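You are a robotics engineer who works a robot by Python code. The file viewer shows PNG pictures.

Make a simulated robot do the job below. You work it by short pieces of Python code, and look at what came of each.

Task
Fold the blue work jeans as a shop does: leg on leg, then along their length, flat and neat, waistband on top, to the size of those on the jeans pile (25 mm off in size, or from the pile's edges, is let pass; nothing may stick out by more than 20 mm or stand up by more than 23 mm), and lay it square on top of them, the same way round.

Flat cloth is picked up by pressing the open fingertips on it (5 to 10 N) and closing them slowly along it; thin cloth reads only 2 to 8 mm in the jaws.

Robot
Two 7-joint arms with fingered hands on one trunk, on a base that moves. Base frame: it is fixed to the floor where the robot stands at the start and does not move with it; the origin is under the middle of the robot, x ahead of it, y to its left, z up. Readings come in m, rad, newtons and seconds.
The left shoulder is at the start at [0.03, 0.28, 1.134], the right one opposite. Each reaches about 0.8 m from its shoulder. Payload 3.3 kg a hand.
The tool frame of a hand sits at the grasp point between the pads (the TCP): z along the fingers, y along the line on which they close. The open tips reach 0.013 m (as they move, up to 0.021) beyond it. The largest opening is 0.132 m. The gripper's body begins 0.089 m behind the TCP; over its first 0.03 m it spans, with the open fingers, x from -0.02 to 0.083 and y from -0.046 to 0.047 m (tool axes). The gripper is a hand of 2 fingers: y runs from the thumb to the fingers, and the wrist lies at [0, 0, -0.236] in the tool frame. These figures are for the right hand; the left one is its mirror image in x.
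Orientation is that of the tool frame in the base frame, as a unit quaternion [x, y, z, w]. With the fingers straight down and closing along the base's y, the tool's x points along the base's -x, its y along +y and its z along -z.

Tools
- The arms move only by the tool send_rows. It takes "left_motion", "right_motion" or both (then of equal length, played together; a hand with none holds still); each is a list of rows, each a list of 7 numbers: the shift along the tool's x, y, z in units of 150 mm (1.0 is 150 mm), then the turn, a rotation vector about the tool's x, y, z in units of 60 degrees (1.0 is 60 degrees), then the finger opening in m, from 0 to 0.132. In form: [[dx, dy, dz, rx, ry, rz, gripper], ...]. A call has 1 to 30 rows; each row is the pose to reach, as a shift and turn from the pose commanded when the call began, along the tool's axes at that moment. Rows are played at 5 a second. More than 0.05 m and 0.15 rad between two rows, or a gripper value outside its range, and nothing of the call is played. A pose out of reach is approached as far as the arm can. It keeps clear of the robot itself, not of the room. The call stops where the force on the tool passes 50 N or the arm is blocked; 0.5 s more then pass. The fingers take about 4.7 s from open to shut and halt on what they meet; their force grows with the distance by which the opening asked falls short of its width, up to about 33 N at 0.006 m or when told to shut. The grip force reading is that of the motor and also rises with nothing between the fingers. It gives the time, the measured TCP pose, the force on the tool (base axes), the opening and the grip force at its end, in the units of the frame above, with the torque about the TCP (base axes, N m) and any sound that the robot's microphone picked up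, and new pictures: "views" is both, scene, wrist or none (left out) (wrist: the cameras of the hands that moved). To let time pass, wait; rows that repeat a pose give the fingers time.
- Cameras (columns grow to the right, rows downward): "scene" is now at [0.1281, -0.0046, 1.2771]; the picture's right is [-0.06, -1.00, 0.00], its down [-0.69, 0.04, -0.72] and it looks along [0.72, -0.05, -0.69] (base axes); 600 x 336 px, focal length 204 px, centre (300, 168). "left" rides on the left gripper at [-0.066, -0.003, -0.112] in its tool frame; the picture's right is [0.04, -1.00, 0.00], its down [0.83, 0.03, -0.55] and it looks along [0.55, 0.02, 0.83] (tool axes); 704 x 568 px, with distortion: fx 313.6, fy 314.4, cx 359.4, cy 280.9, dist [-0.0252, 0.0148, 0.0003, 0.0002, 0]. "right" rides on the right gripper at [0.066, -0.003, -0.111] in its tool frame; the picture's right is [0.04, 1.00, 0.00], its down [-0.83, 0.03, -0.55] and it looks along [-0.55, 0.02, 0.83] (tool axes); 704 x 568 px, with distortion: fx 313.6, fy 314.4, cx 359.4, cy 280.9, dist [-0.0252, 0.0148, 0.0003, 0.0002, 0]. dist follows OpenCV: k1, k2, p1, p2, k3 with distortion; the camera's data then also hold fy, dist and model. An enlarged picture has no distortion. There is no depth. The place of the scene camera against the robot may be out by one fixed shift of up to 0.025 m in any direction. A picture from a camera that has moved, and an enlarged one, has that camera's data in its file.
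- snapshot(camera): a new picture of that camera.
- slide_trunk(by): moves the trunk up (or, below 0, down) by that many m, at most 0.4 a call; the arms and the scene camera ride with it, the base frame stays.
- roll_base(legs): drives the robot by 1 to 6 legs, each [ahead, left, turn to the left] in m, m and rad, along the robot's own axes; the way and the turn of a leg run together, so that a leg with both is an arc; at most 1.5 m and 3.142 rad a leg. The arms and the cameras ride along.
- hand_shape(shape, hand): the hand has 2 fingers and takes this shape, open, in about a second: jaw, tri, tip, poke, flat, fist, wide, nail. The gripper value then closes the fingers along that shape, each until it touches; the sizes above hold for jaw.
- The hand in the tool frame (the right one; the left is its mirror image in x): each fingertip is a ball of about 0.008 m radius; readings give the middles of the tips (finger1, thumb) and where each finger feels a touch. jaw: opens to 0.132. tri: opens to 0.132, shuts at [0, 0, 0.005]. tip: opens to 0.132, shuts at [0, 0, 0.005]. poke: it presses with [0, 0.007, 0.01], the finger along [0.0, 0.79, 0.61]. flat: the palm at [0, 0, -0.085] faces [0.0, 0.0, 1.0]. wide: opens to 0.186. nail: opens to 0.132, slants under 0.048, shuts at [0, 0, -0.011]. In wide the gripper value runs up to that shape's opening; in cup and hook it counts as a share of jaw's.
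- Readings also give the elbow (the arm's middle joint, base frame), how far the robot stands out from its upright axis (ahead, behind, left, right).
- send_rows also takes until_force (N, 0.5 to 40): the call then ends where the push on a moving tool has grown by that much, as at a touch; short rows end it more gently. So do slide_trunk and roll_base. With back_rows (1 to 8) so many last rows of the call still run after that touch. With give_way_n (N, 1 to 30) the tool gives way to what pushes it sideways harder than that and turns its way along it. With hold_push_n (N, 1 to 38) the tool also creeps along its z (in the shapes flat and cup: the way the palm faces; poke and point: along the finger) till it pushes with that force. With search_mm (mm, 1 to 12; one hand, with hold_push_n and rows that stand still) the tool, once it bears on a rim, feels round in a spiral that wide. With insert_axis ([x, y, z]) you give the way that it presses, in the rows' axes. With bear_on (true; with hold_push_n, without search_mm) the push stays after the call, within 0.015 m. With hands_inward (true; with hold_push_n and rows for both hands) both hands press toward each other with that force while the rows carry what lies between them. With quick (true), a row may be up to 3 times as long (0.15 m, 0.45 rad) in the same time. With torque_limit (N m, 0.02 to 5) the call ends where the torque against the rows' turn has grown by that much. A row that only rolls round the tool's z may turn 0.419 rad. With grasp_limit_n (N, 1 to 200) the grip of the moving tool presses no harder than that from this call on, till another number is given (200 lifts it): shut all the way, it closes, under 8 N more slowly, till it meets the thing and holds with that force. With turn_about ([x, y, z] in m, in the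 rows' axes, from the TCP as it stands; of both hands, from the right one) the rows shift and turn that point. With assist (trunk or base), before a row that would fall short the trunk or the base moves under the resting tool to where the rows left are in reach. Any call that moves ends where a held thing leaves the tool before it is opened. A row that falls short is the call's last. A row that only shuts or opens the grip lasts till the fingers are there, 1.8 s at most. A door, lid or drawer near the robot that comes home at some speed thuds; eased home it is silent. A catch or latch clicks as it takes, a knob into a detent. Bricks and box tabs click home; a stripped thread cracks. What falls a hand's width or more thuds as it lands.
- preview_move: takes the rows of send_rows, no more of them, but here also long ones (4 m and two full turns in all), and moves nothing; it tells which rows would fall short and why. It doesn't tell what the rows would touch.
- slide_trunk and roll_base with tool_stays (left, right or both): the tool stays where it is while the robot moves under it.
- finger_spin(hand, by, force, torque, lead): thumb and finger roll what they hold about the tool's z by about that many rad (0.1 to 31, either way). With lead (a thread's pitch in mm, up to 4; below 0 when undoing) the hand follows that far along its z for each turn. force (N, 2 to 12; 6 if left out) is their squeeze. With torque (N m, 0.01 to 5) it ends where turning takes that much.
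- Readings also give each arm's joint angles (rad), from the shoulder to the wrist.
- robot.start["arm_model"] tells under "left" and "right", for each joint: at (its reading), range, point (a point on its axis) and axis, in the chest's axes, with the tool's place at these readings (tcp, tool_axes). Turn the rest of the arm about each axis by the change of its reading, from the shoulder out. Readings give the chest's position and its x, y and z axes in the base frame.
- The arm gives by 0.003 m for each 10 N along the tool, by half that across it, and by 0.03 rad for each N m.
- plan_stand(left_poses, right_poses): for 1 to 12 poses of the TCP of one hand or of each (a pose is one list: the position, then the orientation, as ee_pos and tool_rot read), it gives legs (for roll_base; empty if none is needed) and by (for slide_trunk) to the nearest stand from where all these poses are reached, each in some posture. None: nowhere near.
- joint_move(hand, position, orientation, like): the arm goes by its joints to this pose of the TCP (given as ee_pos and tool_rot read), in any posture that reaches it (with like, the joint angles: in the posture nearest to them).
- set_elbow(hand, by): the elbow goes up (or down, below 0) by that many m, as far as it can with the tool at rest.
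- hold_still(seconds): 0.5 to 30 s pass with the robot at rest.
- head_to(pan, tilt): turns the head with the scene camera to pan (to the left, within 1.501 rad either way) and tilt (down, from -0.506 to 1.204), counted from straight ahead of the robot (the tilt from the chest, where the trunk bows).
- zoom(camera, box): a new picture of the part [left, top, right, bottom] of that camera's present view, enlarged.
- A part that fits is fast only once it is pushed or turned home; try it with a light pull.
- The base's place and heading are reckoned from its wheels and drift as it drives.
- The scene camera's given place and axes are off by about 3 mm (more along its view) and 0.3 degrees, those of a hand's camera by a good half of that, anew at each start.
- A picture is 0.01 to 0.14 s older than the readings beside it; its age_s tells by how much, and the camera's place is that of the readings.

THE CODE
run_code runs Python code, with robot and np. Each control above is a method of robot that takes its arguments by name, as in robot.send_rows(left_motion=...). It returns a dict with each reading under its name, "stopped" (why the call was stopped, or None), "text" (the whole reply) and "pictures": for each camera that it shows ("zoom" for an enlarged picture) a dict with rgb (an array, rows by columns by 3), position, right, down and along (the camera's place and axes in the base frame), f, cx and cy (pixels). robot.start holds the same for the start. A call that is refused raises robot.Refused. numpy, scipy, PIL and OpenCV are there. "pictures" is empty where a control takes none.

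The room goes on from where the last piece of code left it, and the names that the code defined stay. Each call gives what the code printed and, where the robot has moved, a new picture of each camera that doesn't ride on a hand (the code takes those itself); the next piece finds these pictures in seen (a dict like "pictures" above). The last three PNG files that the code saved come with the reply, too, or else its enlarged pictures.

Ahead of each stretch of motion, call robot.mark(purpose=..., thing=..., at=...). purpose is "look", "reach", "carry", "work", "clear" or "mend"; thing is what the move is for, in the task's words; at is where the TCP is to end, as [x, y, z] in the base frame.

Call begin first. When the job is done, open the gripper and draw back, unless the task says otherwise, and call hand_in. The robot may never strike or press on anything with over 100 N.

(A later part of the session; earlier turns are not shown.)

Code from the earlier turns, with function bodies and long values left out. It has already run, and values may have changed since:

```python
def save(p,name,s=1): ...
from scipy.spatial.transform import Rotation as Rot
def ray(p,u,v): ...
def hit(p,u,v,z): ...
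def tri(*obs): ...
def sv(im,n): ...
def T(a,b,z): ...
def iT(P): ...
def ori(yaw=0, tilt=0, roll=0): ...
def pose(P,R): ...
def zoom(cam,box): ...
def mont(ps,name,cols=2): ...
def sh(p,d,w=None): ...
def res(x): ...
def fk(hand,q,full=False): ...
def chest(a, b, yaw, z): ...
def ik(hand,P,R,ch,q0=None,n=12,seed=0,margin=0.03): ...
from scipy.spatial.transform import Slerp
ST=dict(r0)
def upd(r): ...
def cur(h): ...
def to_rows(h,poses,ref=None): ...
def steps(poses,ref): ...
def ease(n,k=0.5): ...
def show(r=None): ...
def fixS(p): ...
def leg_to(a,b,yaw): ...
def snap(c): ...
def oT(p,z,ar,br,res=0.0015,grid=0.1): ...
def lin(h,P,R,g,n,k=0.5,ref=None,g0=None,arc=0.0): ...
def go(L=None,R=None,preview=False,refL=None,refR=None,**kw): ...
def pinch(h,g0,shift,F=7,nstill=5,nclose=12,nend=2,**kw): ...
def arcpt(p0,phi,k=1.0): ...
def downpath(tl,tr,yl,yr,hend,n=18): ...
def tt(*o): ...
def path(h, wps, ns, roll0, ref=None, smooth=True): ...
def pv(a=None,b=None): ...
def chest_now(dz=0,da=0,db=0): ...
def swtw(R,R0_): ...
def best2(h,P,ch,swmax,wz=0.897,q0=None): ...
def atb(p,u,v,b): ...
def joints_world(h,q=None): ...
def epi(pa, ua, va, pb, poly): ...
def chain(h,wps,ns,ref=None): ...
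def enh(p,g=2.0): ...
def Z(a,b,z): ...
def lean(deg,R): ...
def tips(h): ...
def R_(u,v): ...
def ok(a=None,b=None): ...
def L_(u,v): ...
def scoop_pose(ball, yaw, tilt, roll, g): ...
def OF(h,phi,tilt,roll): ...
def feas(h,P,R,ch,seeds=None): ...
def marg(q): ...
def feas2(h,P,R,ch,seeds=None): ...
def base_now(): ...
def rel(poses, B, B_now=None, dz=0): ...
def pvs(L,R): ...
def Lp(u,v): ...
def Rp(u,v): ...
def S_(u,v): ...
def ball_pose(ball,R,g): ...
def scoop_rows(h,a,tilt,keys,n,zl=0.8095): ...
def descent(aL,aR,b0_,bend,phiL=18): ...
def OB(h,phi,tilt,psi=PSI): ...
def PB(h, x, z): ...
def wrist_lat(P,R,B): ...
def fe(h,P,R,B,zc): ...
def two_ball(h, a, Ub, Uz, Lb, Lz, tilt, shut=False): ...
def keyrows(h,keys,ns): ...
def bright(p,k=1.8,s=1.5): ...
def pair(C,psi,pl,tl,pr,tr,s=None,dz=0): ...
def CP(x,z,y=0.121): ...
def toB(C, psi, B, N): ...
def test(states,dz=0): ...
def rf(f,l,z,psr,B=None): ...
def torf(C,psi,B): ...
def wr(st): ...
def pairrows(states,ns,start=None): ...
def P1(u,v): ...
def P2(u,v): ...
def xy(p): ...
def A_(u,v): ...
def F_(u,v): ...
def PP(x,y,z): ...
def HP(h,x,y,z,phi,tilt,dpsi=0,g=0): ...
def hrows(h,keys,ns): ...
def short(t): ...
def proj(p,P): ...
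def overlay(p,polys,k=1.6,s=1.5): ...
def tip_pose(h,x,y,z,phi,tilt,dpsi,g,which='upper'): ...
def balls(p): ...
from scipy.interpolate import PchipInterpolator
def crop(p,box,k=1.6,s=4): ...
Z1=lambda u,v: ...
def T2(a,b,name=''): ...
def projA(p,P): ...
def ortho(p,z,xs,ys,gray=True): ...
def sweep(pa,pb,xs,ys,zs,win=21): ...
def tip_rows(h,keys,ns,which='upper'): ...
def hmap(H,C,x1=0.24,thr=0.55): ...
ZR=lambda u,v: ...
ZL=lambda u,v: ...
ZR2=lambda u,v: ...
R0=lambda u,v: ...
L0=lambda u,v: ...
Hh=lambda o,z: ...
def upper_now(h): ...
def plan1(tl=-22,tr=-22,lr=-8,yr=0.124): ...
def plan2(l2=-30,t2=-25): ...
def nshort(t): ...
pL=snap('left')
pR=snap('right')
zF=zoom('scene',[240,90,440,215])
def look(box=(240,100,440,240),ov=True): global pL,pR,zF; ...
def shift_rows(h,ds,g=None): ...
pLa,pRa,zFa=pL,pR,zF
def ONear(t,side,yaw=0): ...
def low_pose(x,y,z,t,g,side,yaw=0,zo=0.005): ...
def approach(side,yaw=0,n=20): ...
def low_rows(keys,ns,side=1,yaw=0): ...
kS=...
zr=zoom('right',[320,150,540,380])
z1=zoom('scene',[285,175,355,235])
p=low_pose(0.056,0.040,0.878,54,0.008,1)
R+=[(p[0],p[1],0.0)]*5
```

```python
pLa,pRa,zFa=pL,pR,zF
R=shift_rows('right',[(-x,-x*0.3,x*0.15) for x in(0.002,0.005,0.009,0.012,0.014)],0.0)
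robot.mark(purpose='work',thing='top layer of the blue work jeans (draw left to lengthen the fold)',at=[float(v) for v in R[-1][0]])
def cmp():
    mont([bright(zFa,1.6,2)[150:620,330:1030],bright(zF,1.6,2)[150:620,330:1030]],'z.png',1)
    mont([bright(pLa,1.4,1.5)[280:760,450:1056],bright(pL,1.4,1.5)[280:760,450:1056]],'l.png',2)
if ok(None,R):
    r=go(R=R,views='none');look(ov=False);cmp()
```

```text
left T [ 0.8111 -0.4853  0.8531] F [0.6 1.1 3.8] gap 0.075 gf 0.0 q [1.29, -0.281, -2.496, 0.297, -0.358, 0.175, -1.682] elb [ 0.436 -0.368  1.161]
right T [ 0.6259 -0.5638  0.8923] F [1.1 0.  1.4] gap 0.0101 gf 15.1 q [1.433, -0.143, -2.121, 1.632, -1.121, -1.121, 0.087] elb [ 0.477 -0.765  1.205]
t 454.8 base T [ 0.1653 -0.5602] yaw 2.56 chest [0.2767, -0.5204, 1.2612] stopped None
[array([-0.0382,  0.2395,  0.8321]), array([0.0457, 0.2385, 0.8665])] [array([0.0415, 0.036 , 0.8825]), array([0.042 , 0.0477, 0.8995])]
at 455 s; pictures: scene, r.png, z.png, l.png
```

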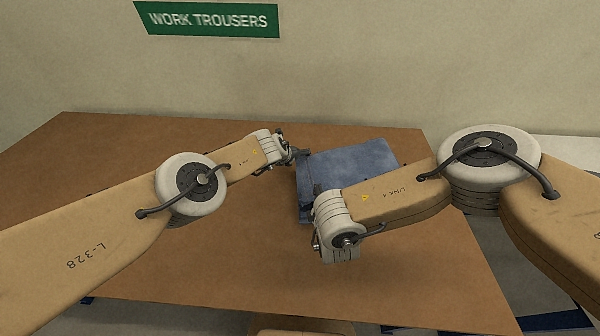

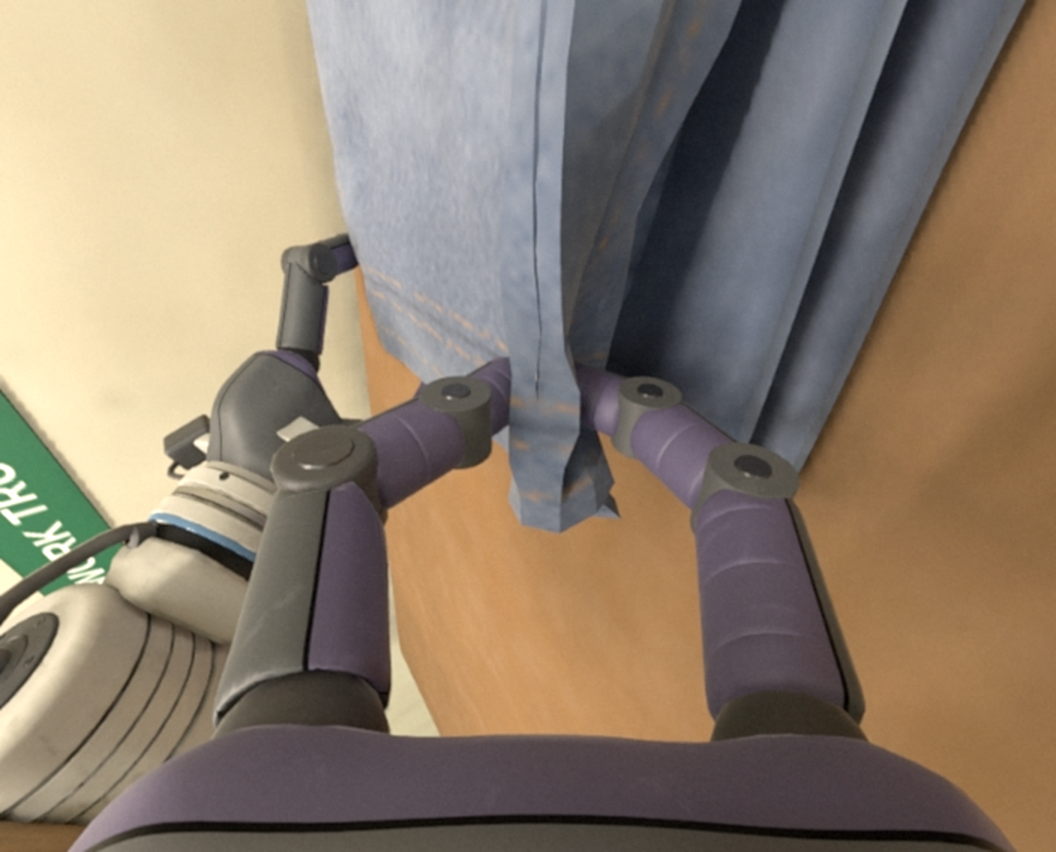

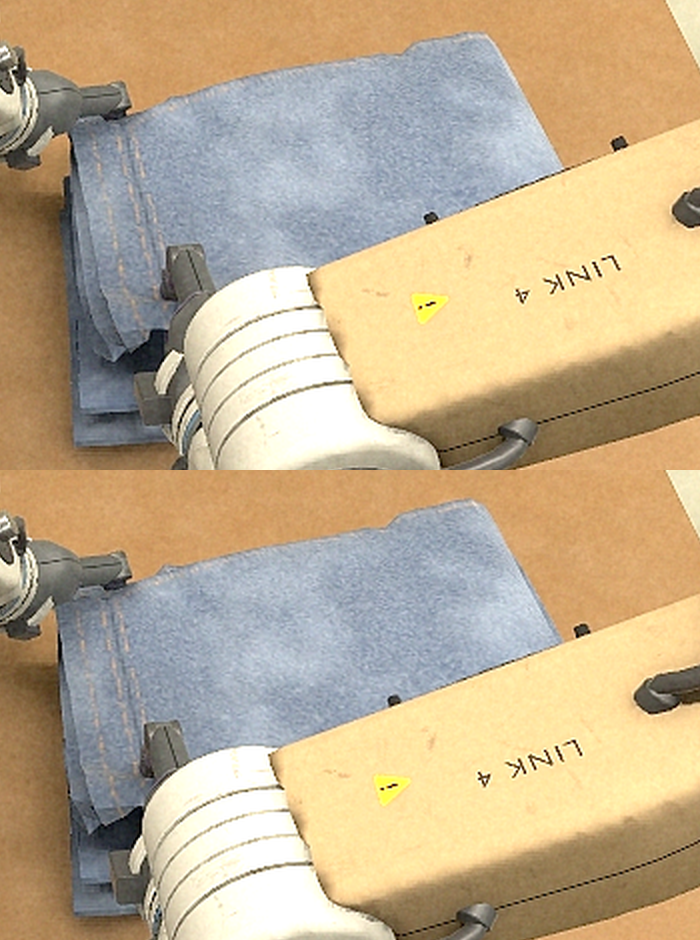

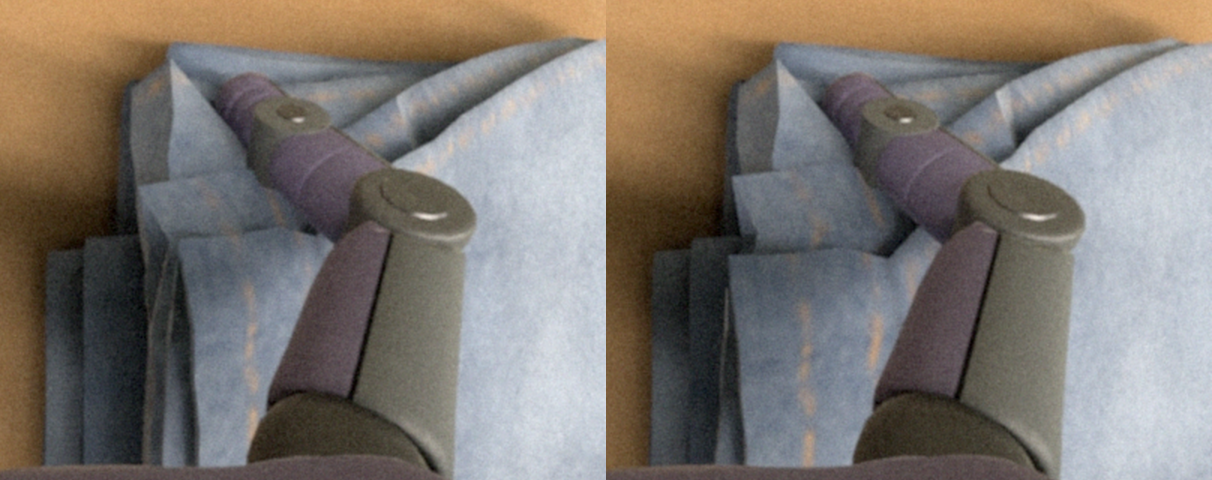

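```python
pLa,pRa,zFa=pL,pR,zF
L=shift_rows('left',[(0,0.001,0.006),(-0.002,0.001,0.016),(-0.005,0.0,0.028),(-0.008,-0.002,0.038)]+[(-0.01,-0.003,0.042)]*4)
R=shift_rows('right',[(0,0,0)]*2+[(-x,-x*0.25,0) for x in(0.002,0.005,0.008,0.011,0.013,0.014)],0.0)
if ok(L,R):
    r=go(L=L,R=R,views='none');look(ov=True)
    mont([bright(zFa,1.6,2)[150:620,330:1030],bright(zF,1.6,2)[150:620,330:1030]],'z.png',1)
```

```text
left T [ 0.8041 -0.4764  0.8944] F [ 0.2 -0.2 -0.1] gap 0.0757 gf 0.0 q [1.436, -0.047, -2.025, 0.74, -0.553, -0.148, -1.974] elb [ 0.462 -0.309  1.208]
right T [ 0.62   -0.5512  0.8918] F [1.5 0.  1.4] gap 0.0101 gf 15.1 q [1.374, -0.15, -2.047, 1.593, -1.159, -1.162, 0.037] elb [ 0.472 -0.762  1.191]
t 457.8 base T [ 0.1653 -0.5602] yaw 2.56 chest [0.2771, -0.5202, 1.2619] stopped None
[array([-0.0483,  0.2345,  0.8734]), array([0.0356, 0.2336, 0.9078])] [array([0.0279, 0.0328, 0.882 ]), array([0.0284, 0.0445, 0.899 ])]
at 458 s; pictures: scene, l.png, r.png, z.png
```

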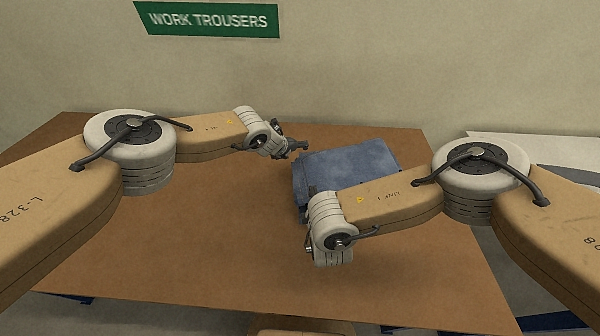

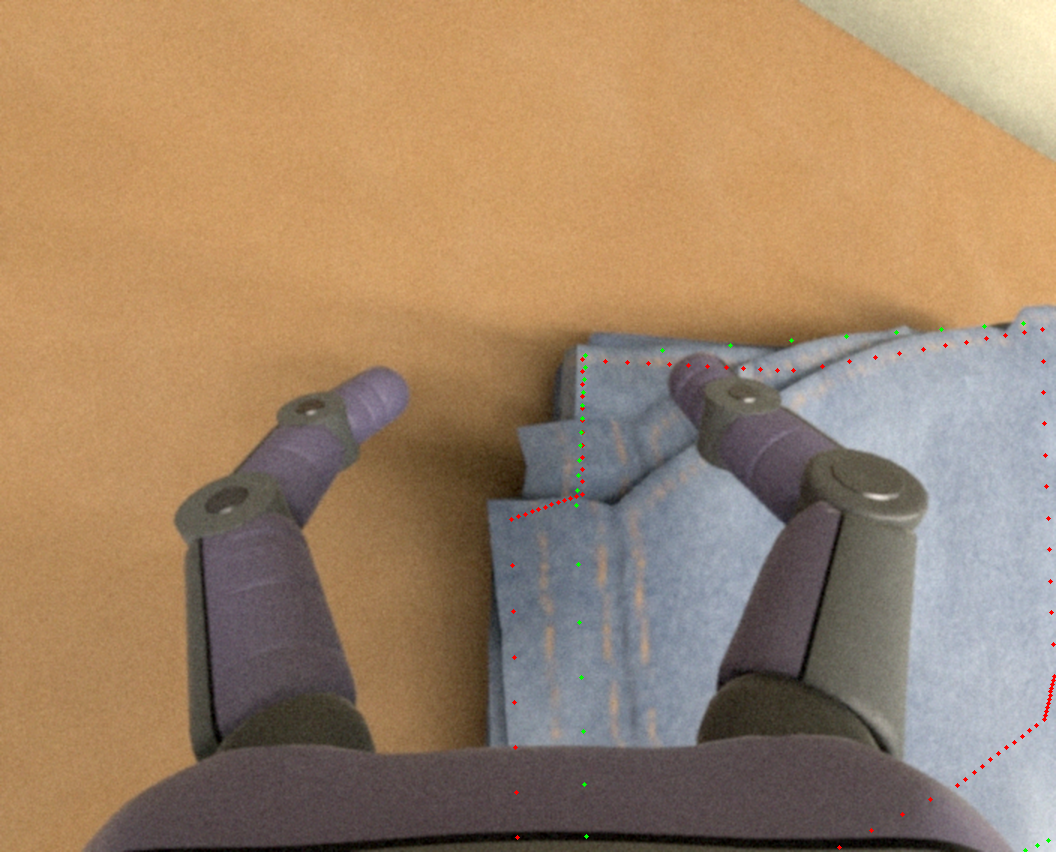

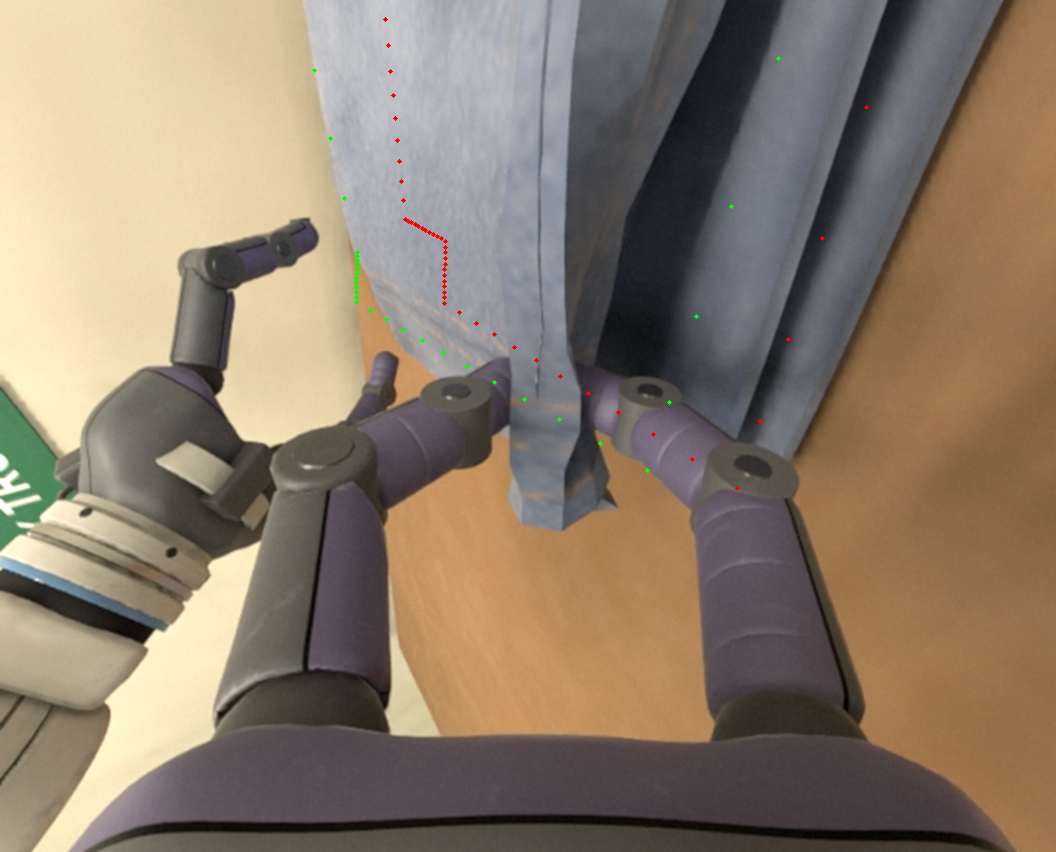

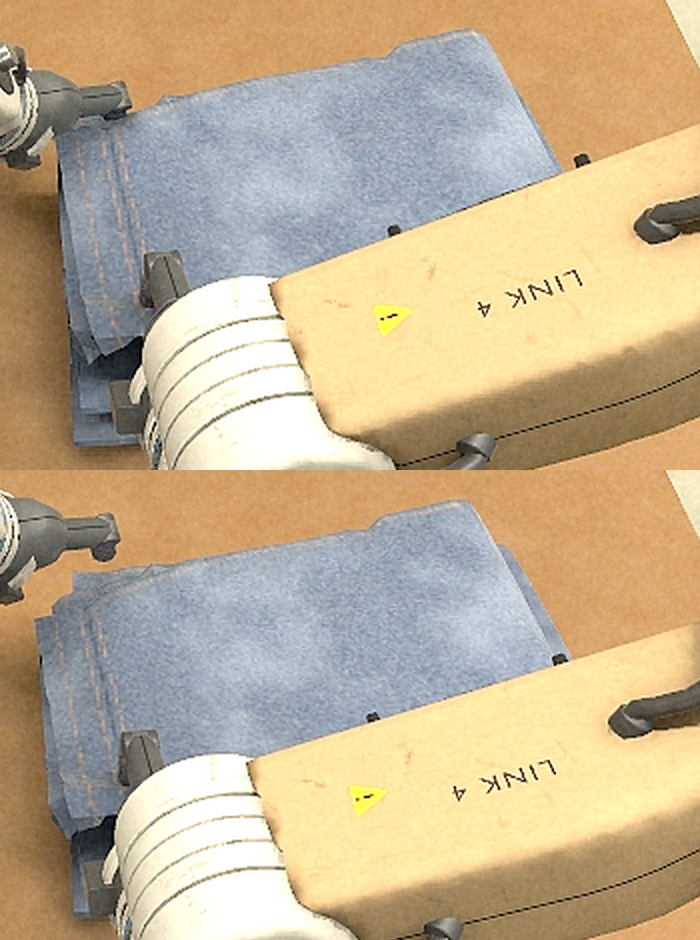

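```python
T2(Lp(488,500),F_(366,299),'top far wb');T2(Lp(518,428),F_(380,276),'low far wb');T2(Lp(577,346),F_(404,254),'fold2 far')
print(Hh(Lp(488,500),0.888),Hh(Lp(518,428),0.877),Hh(Lp(577,346),0.874))
for nm,z_,pts in[('now',zF,[(799,181),(835,250),(880,330)]),('before',zFa,[(812,181),(850,255),(885,325)])]:
    print(nm,[Hh((z_,u/2,v/2),0.884) for u,v in pts])
print('pile right',[Hh(F_(u,v),0.843) for u,v in[(838,226),(897,335)]])
z1=zoom('scene',[345,130,425,185]);sv(bright(z1,1.8,2),'z.png')
```

```text
top far wb [-0.0176  0.1987  0.861 ] 0.0026
low far wb [-0.0057  0.2222  0.8603] 0.0023
fold2 far [0.017  0.2503 0.8568] 0.0047
[-0.0219  0.2033  0.888 ] [-0.0089  0.2228  0.877 ] [0.0135 0.2492 0.874 ]
now [array([0.3314, 0.2695, 0.884 ]), array([0.3298, 0.191 , 0.884 ]), array([0.3305, 0.1118, 0.884 ])]
before [array([0.3413, 0.2676, 0.884 ]), array([0.3384, 0.1839, 0.884 ]), array([0.3354, 0.115 , 0.884 ])]
pile right [array([0.3725, 0.257 , 0.843 ]), array([0.3705, 0.1385, 0.843 ])]
at 458 s; pictures: z.png
```

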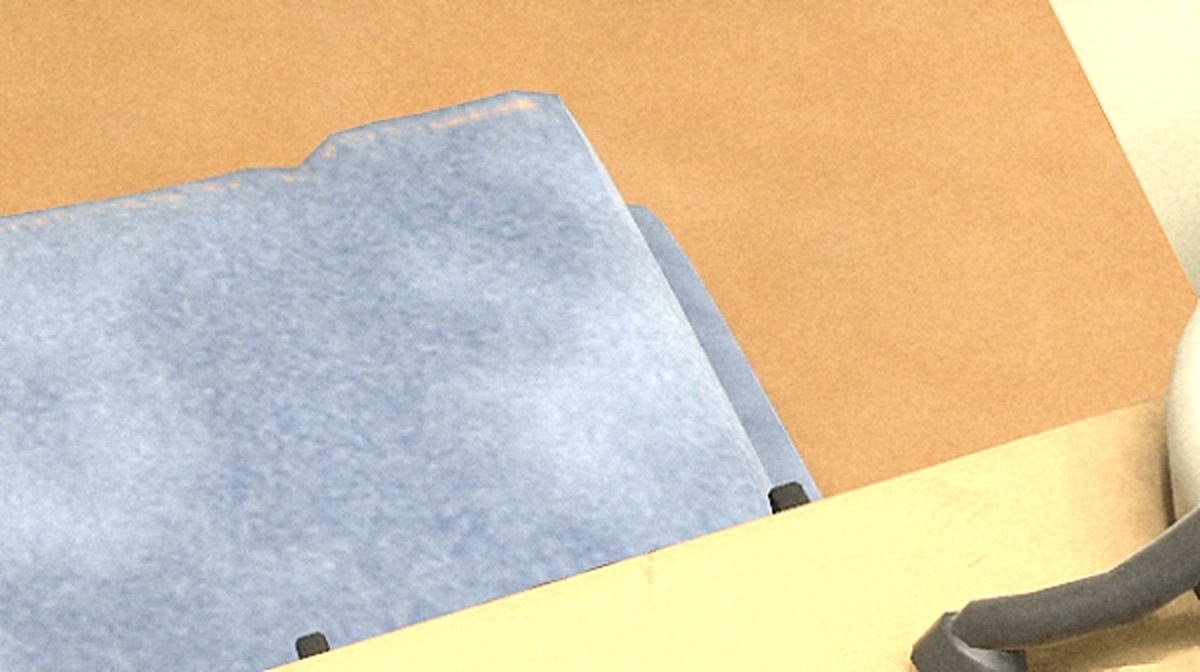

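```python
kS=[(0.028,0.0315,0.880,54,0.010),(0.028,0.022,0.879,54,0.028),(0.028,-0.005,0.882,54,0.045),(0.035,-0.045,0.895,52,0.055)]
R=low_rows(kS,[4,4,4])
print(steps(R,cur('right')),[balls(p) for p in R[::4]])
robot.mark(purpose='clear',thing='top layer of the blue work jeans',at=[float(v) for v in R[-1][0]])
if ok(None,R):
    r=go(R=R,views='none');look(ov=False)
```

```text
(np.float64(0.010092724059891516), 0.009866772094527763) [[array([0.028 , 0.0303, 0.8802]), array([0.028 , 0.0472, 0.9035])], [array([0.028 , 0.018 , 0.8797]), array([0.028 , 0.0458, 0.9179])], [array([ 0.0295, -0.0203,  0.8862]), array([0.0295, 0.0188, 0.9391])]]
right hand would fall short: row 8, 9, 10, 11, 12 (row 8: the arm would meet the robot's body; short by 0.005 m and 0.0 rad; another posture of the arm reaches the last pose; with assist the robot looks for a place from which the rows are in reach)
at 458 s; pictures: scene
```

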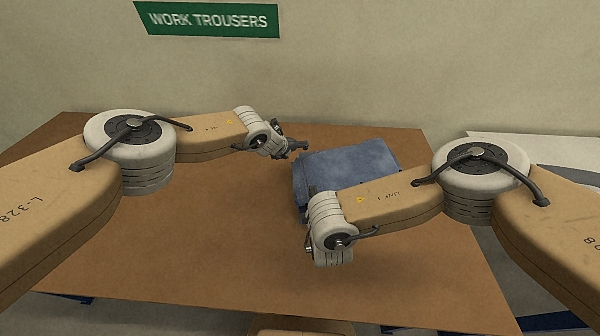

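```python
for kS in([(0.028,0.0315,0.880,54,0.010),(0.029,0.022,0.879,52,0.028),(0.034,-0.003,0.882,46,0.045),(0.06,-0.04,0.895,40,0.055)],
          [(0.028,0.0315,0.880,54,0.010),(0.030,0.022,0.879,50,0.028),(0.04,-0.003,0.884,42,0.045),(0.08,-0.04,0.895,36,0.055)]):
    R=low_rows(kS,[4,4,4]);t=pvs(None,R);print(short(t),steps(R,cur('right')),[balls(p) for p in R[::4]])
    if 'every row' in t:break
robot.mark(purpose='clear',thing='top layer of the blue work jeans',at=[float(v) for v in R[-1][0]])
if ok(None,R):
    r=go(R=R,views='none');look(ov=False)
```

```text
every row is in reach (np.float64(0.01095847712765835), 0.038559250656673885) [[array([0.028 , 0.0302, 0.8802]), array([0.028 , 0.0471, 0.9035])], [array([0.0294, 0.0182, 0.8798]), array([0.0294, 0.0477, 0.9166])], [array([ 0.041 , -0.0171,  0.8863]), array([0.041 , 0.0306, 0.9317])]]
left T [ 0.8041 -0.4761  0.8945] F [ 0.  -0.5 -0.2] gap 0.0759 gf 0.1 q [1.436, -0.047, -2.025, 0.738, -0.553, -0.147, -1.974] elb [ 0.462 -0.309  1.208]
right T [ 0.5758 -0.5925  0.9217] F [0.  1.1 1.1] gap 0.0545 gf 0.2 q [1.574, -0.089, -1.972, 1.906, -1.426, -0.815, 0.356] elb [ 0.486 -0.778  1.249]
t 460.6 base T [ 0.1653 -0.5602] yaw 2.56 chest [0.2768, -0.5202, 1.2615] stopped None
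[array([-0.0486,  0.2344,  0.8735]), array([0.0353, 0.2335, 0.9079])] [array([ 0.0597, -0.039 ,  0.8954]), array([0.0598, 0.015 , 0.9402])]
at 461 s; pictures: scene, l.png, r.png, z.png
```

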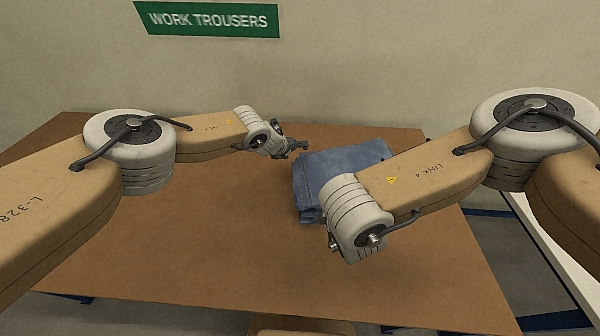

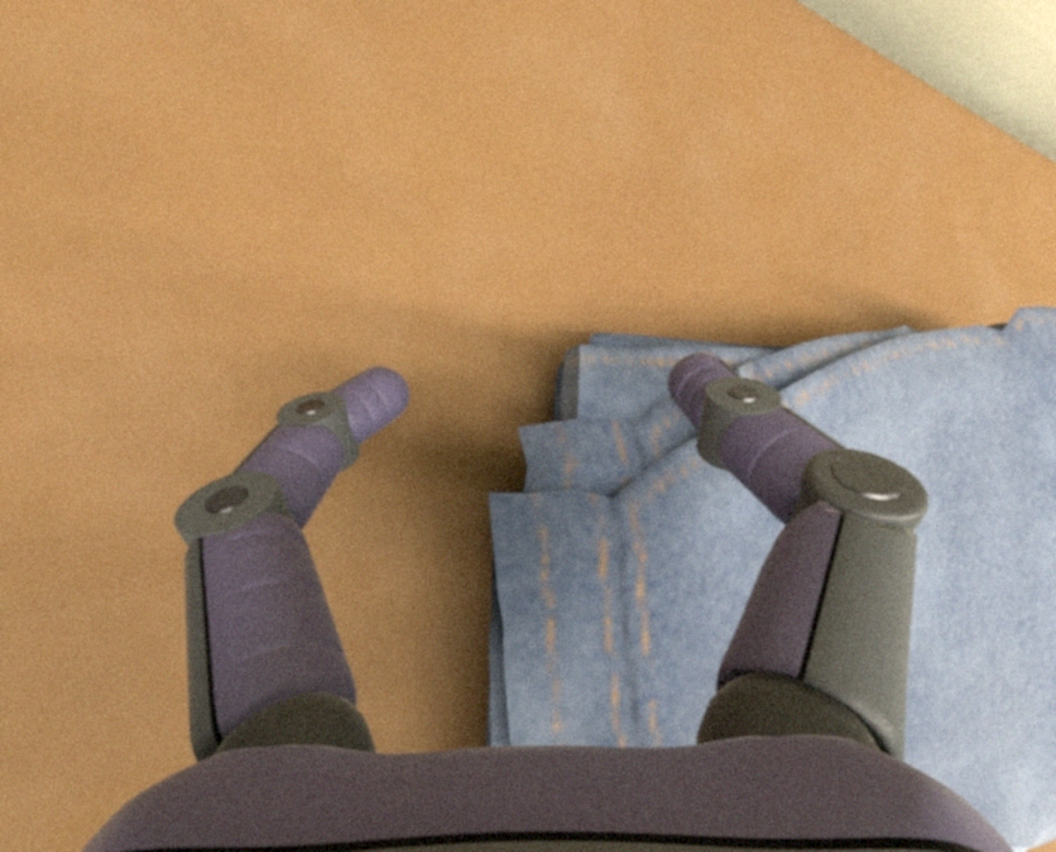

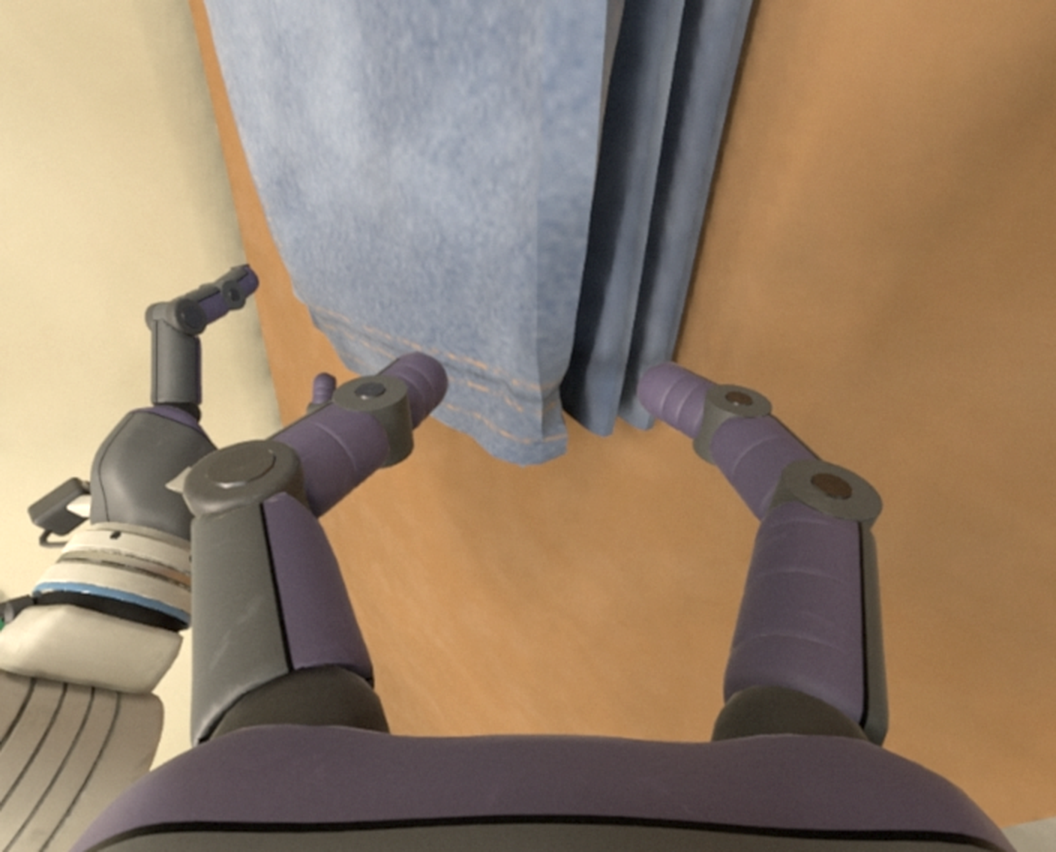

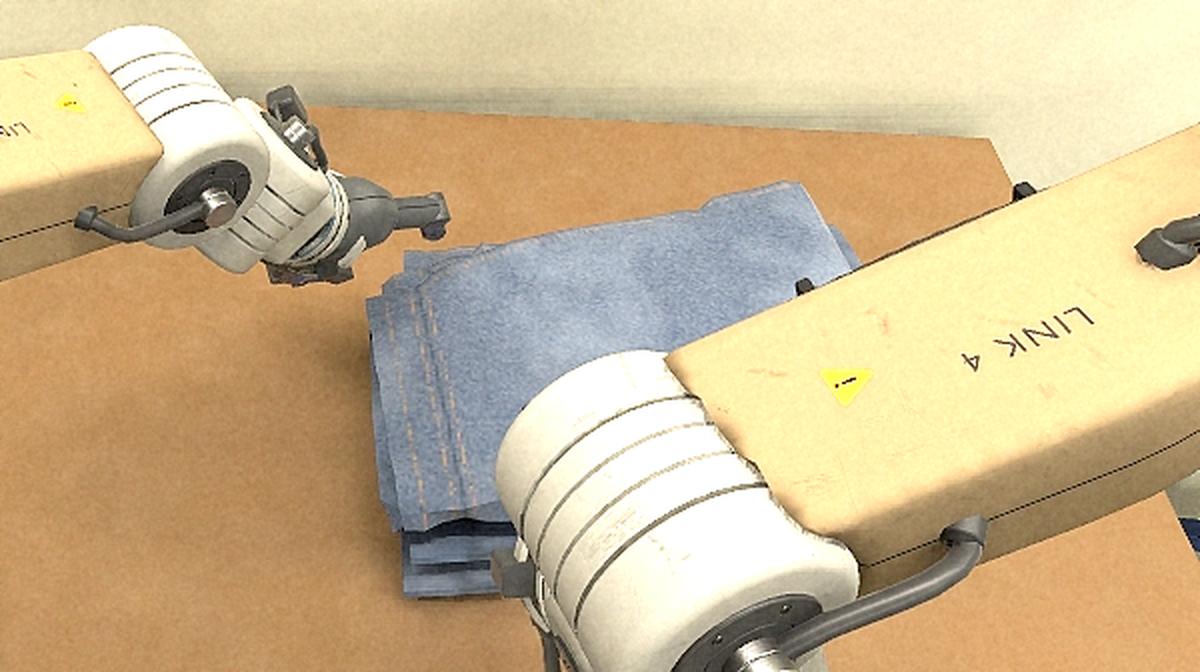

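```python
def tb(xU,zU,xL,zL,y=0.14,tilt=-22,g=None):
    d=np.hypot(xL-xU,zU-zL);ph=-np.degrees(np.arctan2(zU-zL,xL-xU))
    p=tip_pose('right',xL,y,zL,ph,tilt,0,d-0.016,'upper')
    return p if g is None else (p[0],p[1],g)
P0,R0_=cur('right');A=tb(0.294,0.912,0.367,0.895)
n=22;s=ease(n,0.5);c=xy(iT(P0));a=xy(iT(A[0]))
f=PchipInterpolator([0,0.3,0.75,1],np.array([c,[0.13,0.02,0.955],[0.30,0.125,0.945],a]))
sl=Slerp([0,1],Rot.concatenate([R0_,A[1]]));w=np.clip(s/0.92,0,1);w=0.7*w+0.3*(0.5-0.5*np.cos(np.pi*w))
R=[(PP(*f(s[i])),sl(w[i]),A[2]) for i in range(n)]
print(steps(R,cur('right')),min(b[2] for p in R[2:-3] for b in balls(p)),A[2])
R2=[tb(0.294,0.879,0.367,0.863),tb(0.294,0.879,0.348,0.863),tb(0.294,0.884,0.333,0.873),tb(0.297,0.897,0.318,0.877),tb(0.324,0.897,0.345,0.877),tb(0.33,0.91,0.39,0.87)]
print(short(pvs(None,R+R2)))
```

```text
(np.float64(0.031149491812276685), 0.12768114497543828) 0.91 0.05895331880577405
right row 26, 27, 28 the arm is stretched 0.002
at 461 s; pictures: scene
```

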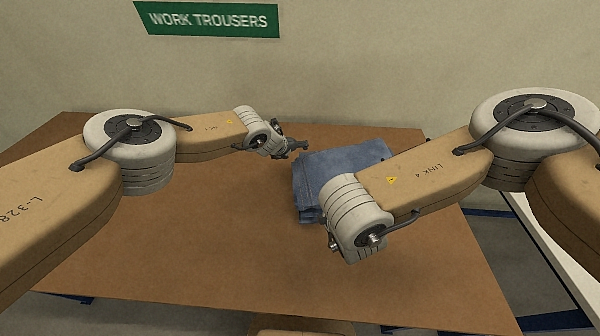

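```python
def mk(tilt,y):
    A=tb(0.294,0.912,0.367,0.895,y,tilt)
    n=22;s=ease(n,0.5);c=xy(iT(P0));a=xy(iT(A[0]))
    f=PchipInterpolator([0,0.3,0.75,1],np.array([c,[0.13,0.02,0.955],[0.30,y-0.015,0.945],a]))
    sl=Slerp([0,1],Rot.concatenate([R0_,A[1]]));w=np.clip(s/0.92,0,1);w=0.7*w+0.3*(0.5-0.5*np.cos(np.pi*w))
    R=[(PP(*f(s[i])),sl(w[i]),A[2]) for i in range(n)]
    R2=[tb(*k,y,tilt) for k in[(0.294,0.879,0.367,0.863),(0.294,0.879,0.348,0.863),(0.294,0.884,0.333,0.873),(0.297,0.897,0.318,0.877),(0.33,0.897,0.351,0.877),(0.335,0.91,0.39,0.87)]]
    return R,R2
for tilt,y in[(-26,0.135),(-28,0.135),(-30,0.135),(-32,0.135)]:
    R,R2=mk(tilt,y);print(tilt,y,short(pvs(None,R+R2)))
    p=R2[4];print('  camera corner',[xy(iT(p[0]+p[1].apply(q))) for q in([0.083,0.02,-0.095],[0.083,-0.02,-0.095])])
```

```text
-26 0.135 right row 27 the arm is stretched 0.02
  camera corner [array([0.3623, 0.017 , 0.9389]), array([0.3913, 0.017 , 0.9113])]
-28 0.135 right row 27 the arm is stretched 0.005
  camera corner [array([0.3594, 0.0152, 0.9359]), array([0.3884, 0.0152, 0.9083])]
-30 0.135 every row is in reach
  camera corner [array([0.3565, 0.0136, 0.9328]), array([0.3855, 0.0136, 0.9052])]
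-32 0.135 every row is in reach
  camera corner [array([0.3536, 0.0122, 0.9297]), array([0.3826, 0.0122, 0.9022])]
at 461 s; pictures: scene
```

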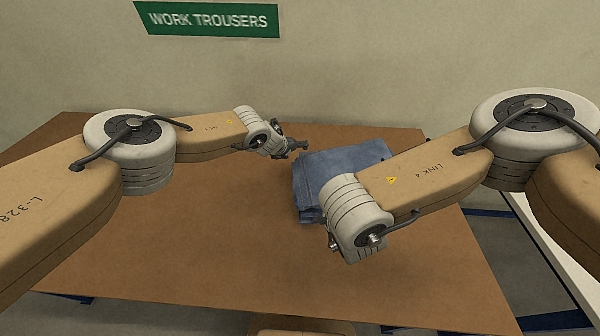

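```python
R,R2=mk(-30,0.135);print(steps(R,cur('right')))
robot.mark(purpose='reach',thing='fold of the blue work jeans',at=[float(v) for v in R[-1][0]])
if ok(None,R):
    r=go(R=R,views='none');look(ov=True)
```

```text
(np.float64(0.030705075472076997), 0.1274319514278488)
left T [ 0.8037 -0.477   0.8946] F [ 0.  -0.1 -0.4] gap 0.0759 gf 0.0 q [1.436, -0.04, -2.023, 0.752, -0.553, -0.154, -1.972] elb [ 0.462 -0.307  1.209]
right T [ 0.7753 -0.8289  0.9059] F [0.  1.2 1. ] gap 0.0584 gf 0.1 q [1.419, 0.658, -1.693, 1.121, -0.747, 0.017, 0.367] elb [ 0.451 -0.987  1.219]
t 466.0 base T [ 0.1653 -0.5602] yaw 2.56 chest [0.2779, -0.5218, 1.2623] stopped None
[array([-0.0479,  0.234 ,  0.8737]), array([0.0361, 0.233 , 0.9079])] [array([0.2945, 0.1342, 0.9102]), array([0.3679, 0.1341, 0.8923])]
at 466 s; pictures: scene, l.png, r.png, z.png
```

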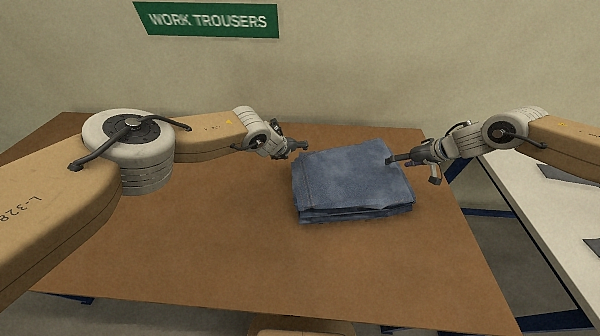

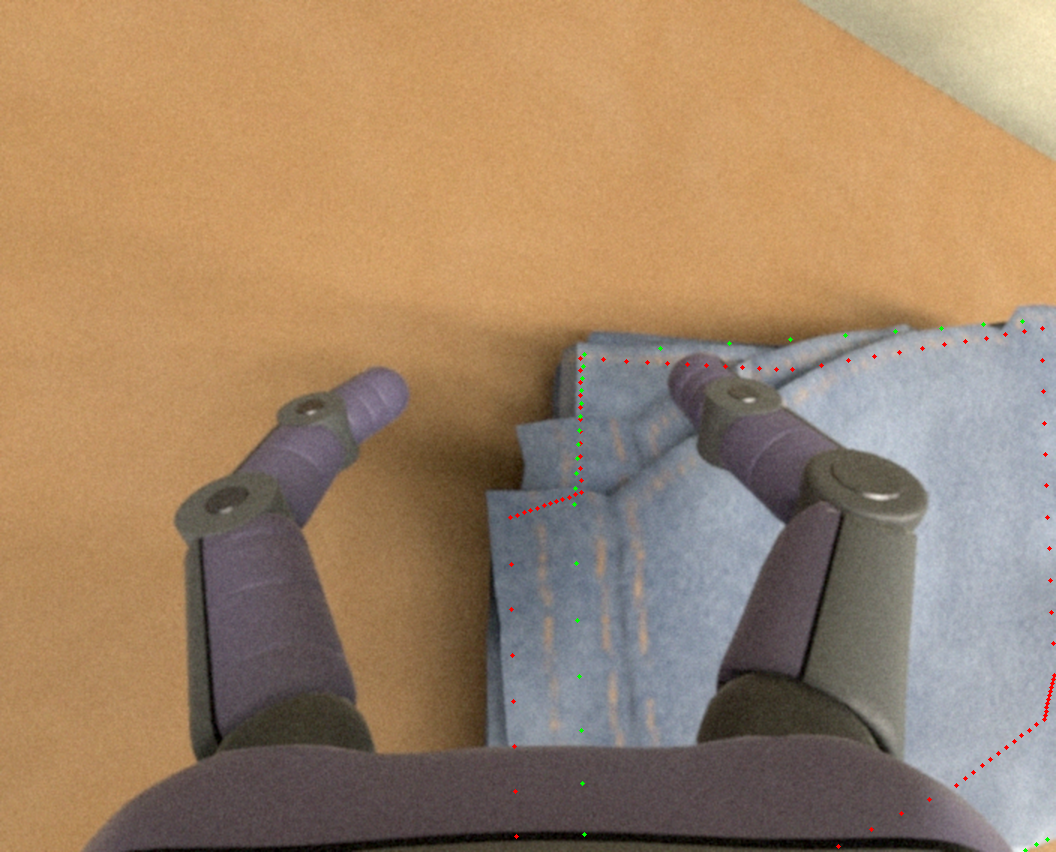

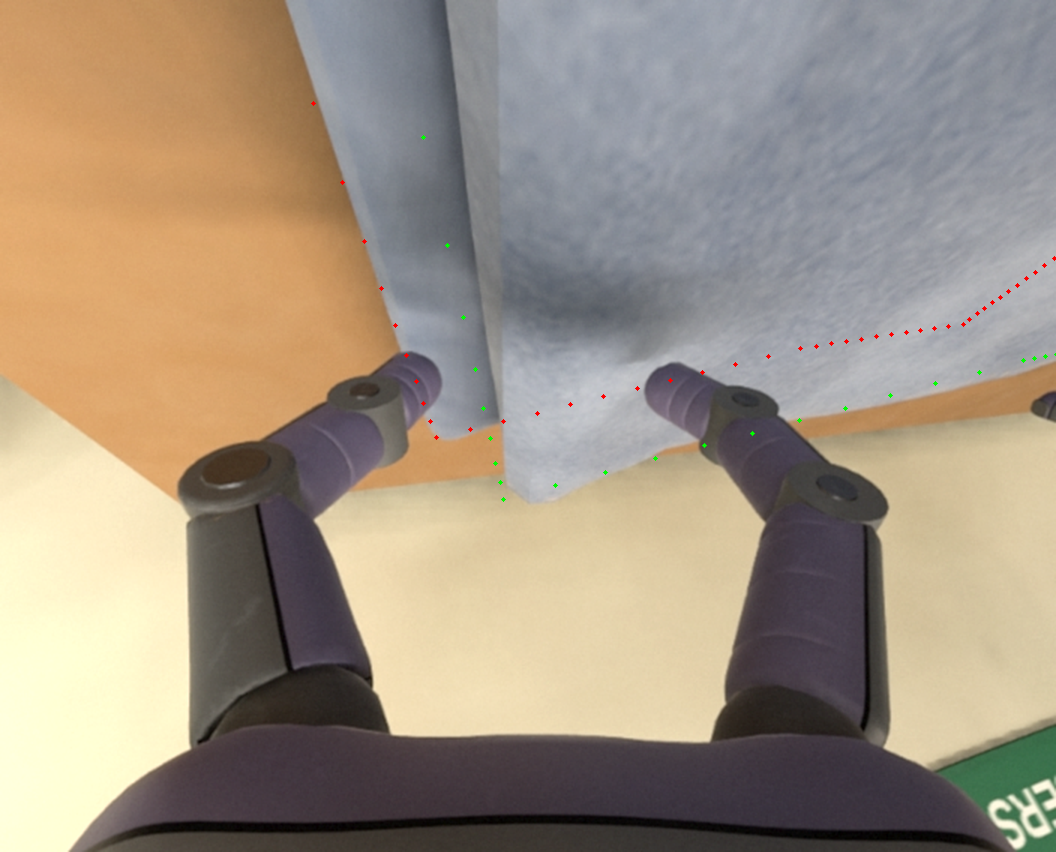

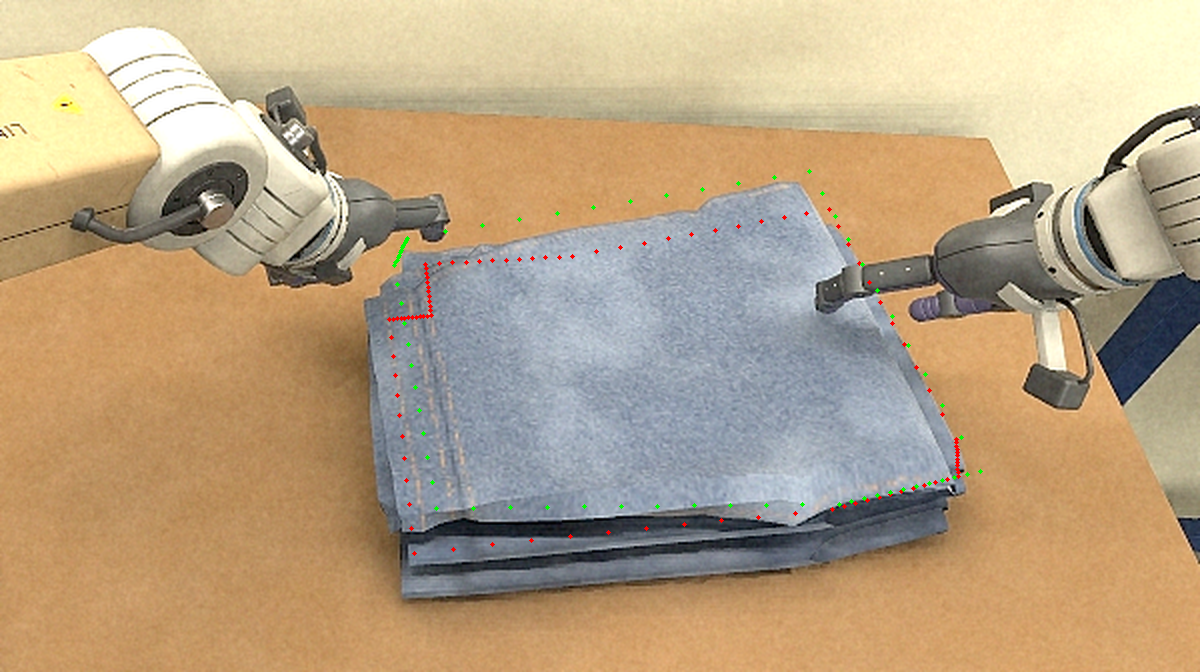

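```python
print(xy(iT(np.array(pR['position']))))
for z in(0.86,0.87,0.883):
    print(z,'top edge',[Hh(Rp(*uv),z)[:2] for uv in[(498,5),(500,200),(502,330),(505,480)]],'low edge',[Hh(Rp(*uv),z)[:2] for uv in[(447,5),(468,200),(486,350),(497,420)]])
print('pile',[Hh(Rp(*uv),0.84)[:2] for uv in[(287,3),(365,240),(430,425)]])
z1=zoom('scene',[365,175,430,225]);sv(bright(z1,1.9,2),'z.png')
zr=zoom('right',[230,100,450,340]);sv(bright(zr,1.5,1.5),'r.png')
```

```text
[0.348  0.0195 0.967 ]
0.86 top edge [array([0.3315, 0.0631]), array([0.3326, 0.1052]), array([0.3338, 0.1608]), array([0.3371, 0.3254])] low edge [array([0.3409, 0.0627]), array([0.341 , 0.1041]), array([0.3405, 0.1718]), array([0.3387, 0.2334])]
0.87 top edge [array([0.333, 0.059]), array([0.3341, 0.0972]), array([0.3352, 0.1476]), array([0.3381, 0.2968])] low edge [array([0.3416, 0.0586]), array([0.3417, 0.0962]), array([0.3412, 0.1576]), array([0.3396, 0.2134])]
0.883 top edge [array([0.3351, 0.0537]), array([0.3359, 0.0868]), array([0.3369, 0.1304]), array([0.3394, 0.2596])] low edge [array([0.3425, 0.0534]), array([0.3425, 0.0859]), array([0.3421, 0.1391]), array([0.3407, 0.1874])]
pile [array([0.3721, 0.069 ]), array([0.374 , 0.1303]), array([0.3757, 0.2652])]
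at 466 s; pictures: z.png, r.png
```

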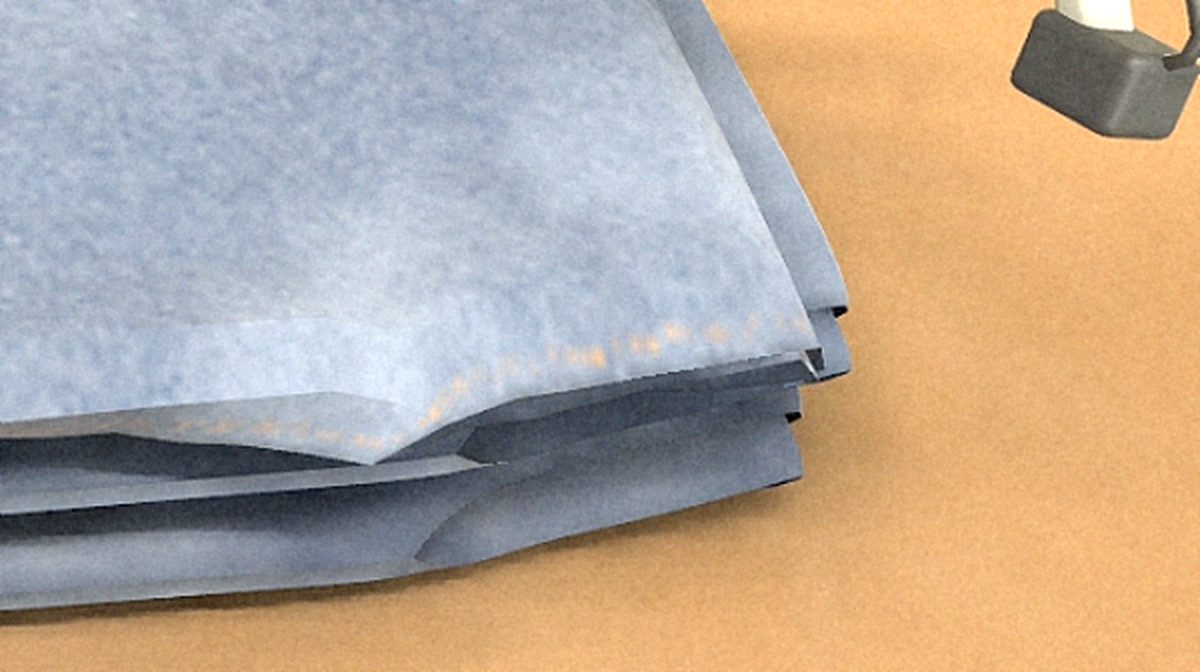

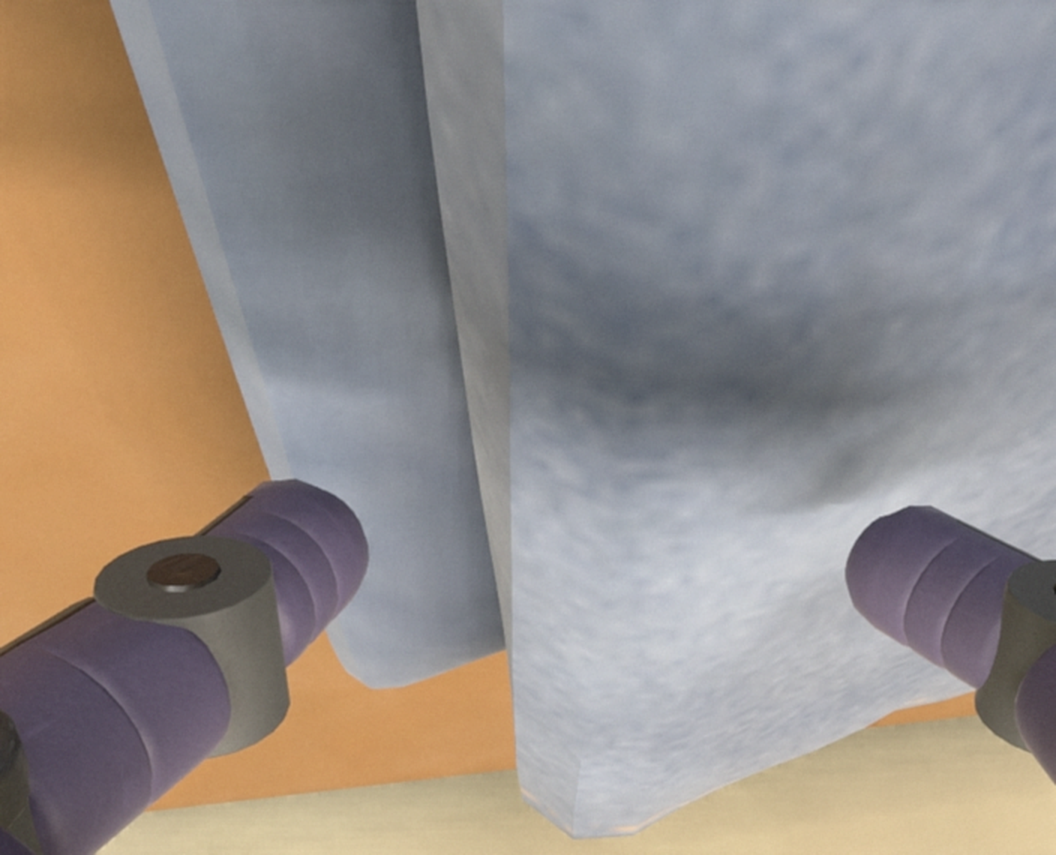

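```python
def tb_rows(keys,ns,y=0.135,tilt=-30):
    K=np.array(keys,float);t=np.r_[0,np.cumsum(ns)].astype(float);n=int(t[-1]);f=PchipInterpolator(t,K)
    return [tb(*k,y,tilt) for k in f(np.arange(1,n+1))]
kP=[(0.294,0.912,0.367,0.895),(0.302,0.882,0.362,0.8675),(0.303,0.881,0.345,0.8675),(0.305,0.883,0.330,0.8705)]
R=tb_rows(kP,[5,4,4]);p=R[-1];R+=[(p[0],p[1],0.0)]*5
print([round(p[2],3) for p in R],steps(R,cur('right')))
if ok(None,R):
    pLa,pRa,zFa=pL,pR,zF
    r=go(R=R,views='none',grasp_limit_n=15);look(ov=False)
```

```text
[np.float64(0.056), np.float64(0.054), np.float64(0.051), np.float64(0.048), np.float64(0.046), np.float64(0.043), np.float64(0.038), np.float64(0.033), np.float64(0.028), np.float64(0.024), np.float64(0.02), np.float64(0.016), np.float64(0.012), 0.0, 0.0, 0.0, 0.0, 0.0] (np.float64(0.0077958024251627185), 0.0501925750867308)
left T [ 0.8036 -0.477   0.8946] F [-0.1  0.1 -0.3] gap 0.0759 gf 0.0 q [1.436, -0.04, -2.025, 0.75, -0.552, -0.154, -1.972] elb [ 0.462 -0.307  1.209]
right T [ 0.774  -0.8176  0.8817] F [ 0.8 -0.9  4.1] gap 0.0161 gf 14.9 q [1.295, 0.634, -1.627, 0.92, -0.641, 0.283, 0.332] elb [ 0.448 -0.981  1.19 ]
t 470.1 base T [ 0.1653 -0.5602] yaw 2.56 chest [0.2776, -0.5222, 1.2623] stopped None
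[array([-0.0479,  0.2339,  0.8737]), array([0.0361, 0.2329, 0.9079])] [array([0.3074, 0.1349, 0.8851]), array([0.3302, 0.1338, 0.8747])]
at 471 s; pictures: scene, l.png, r.png, z.png
```

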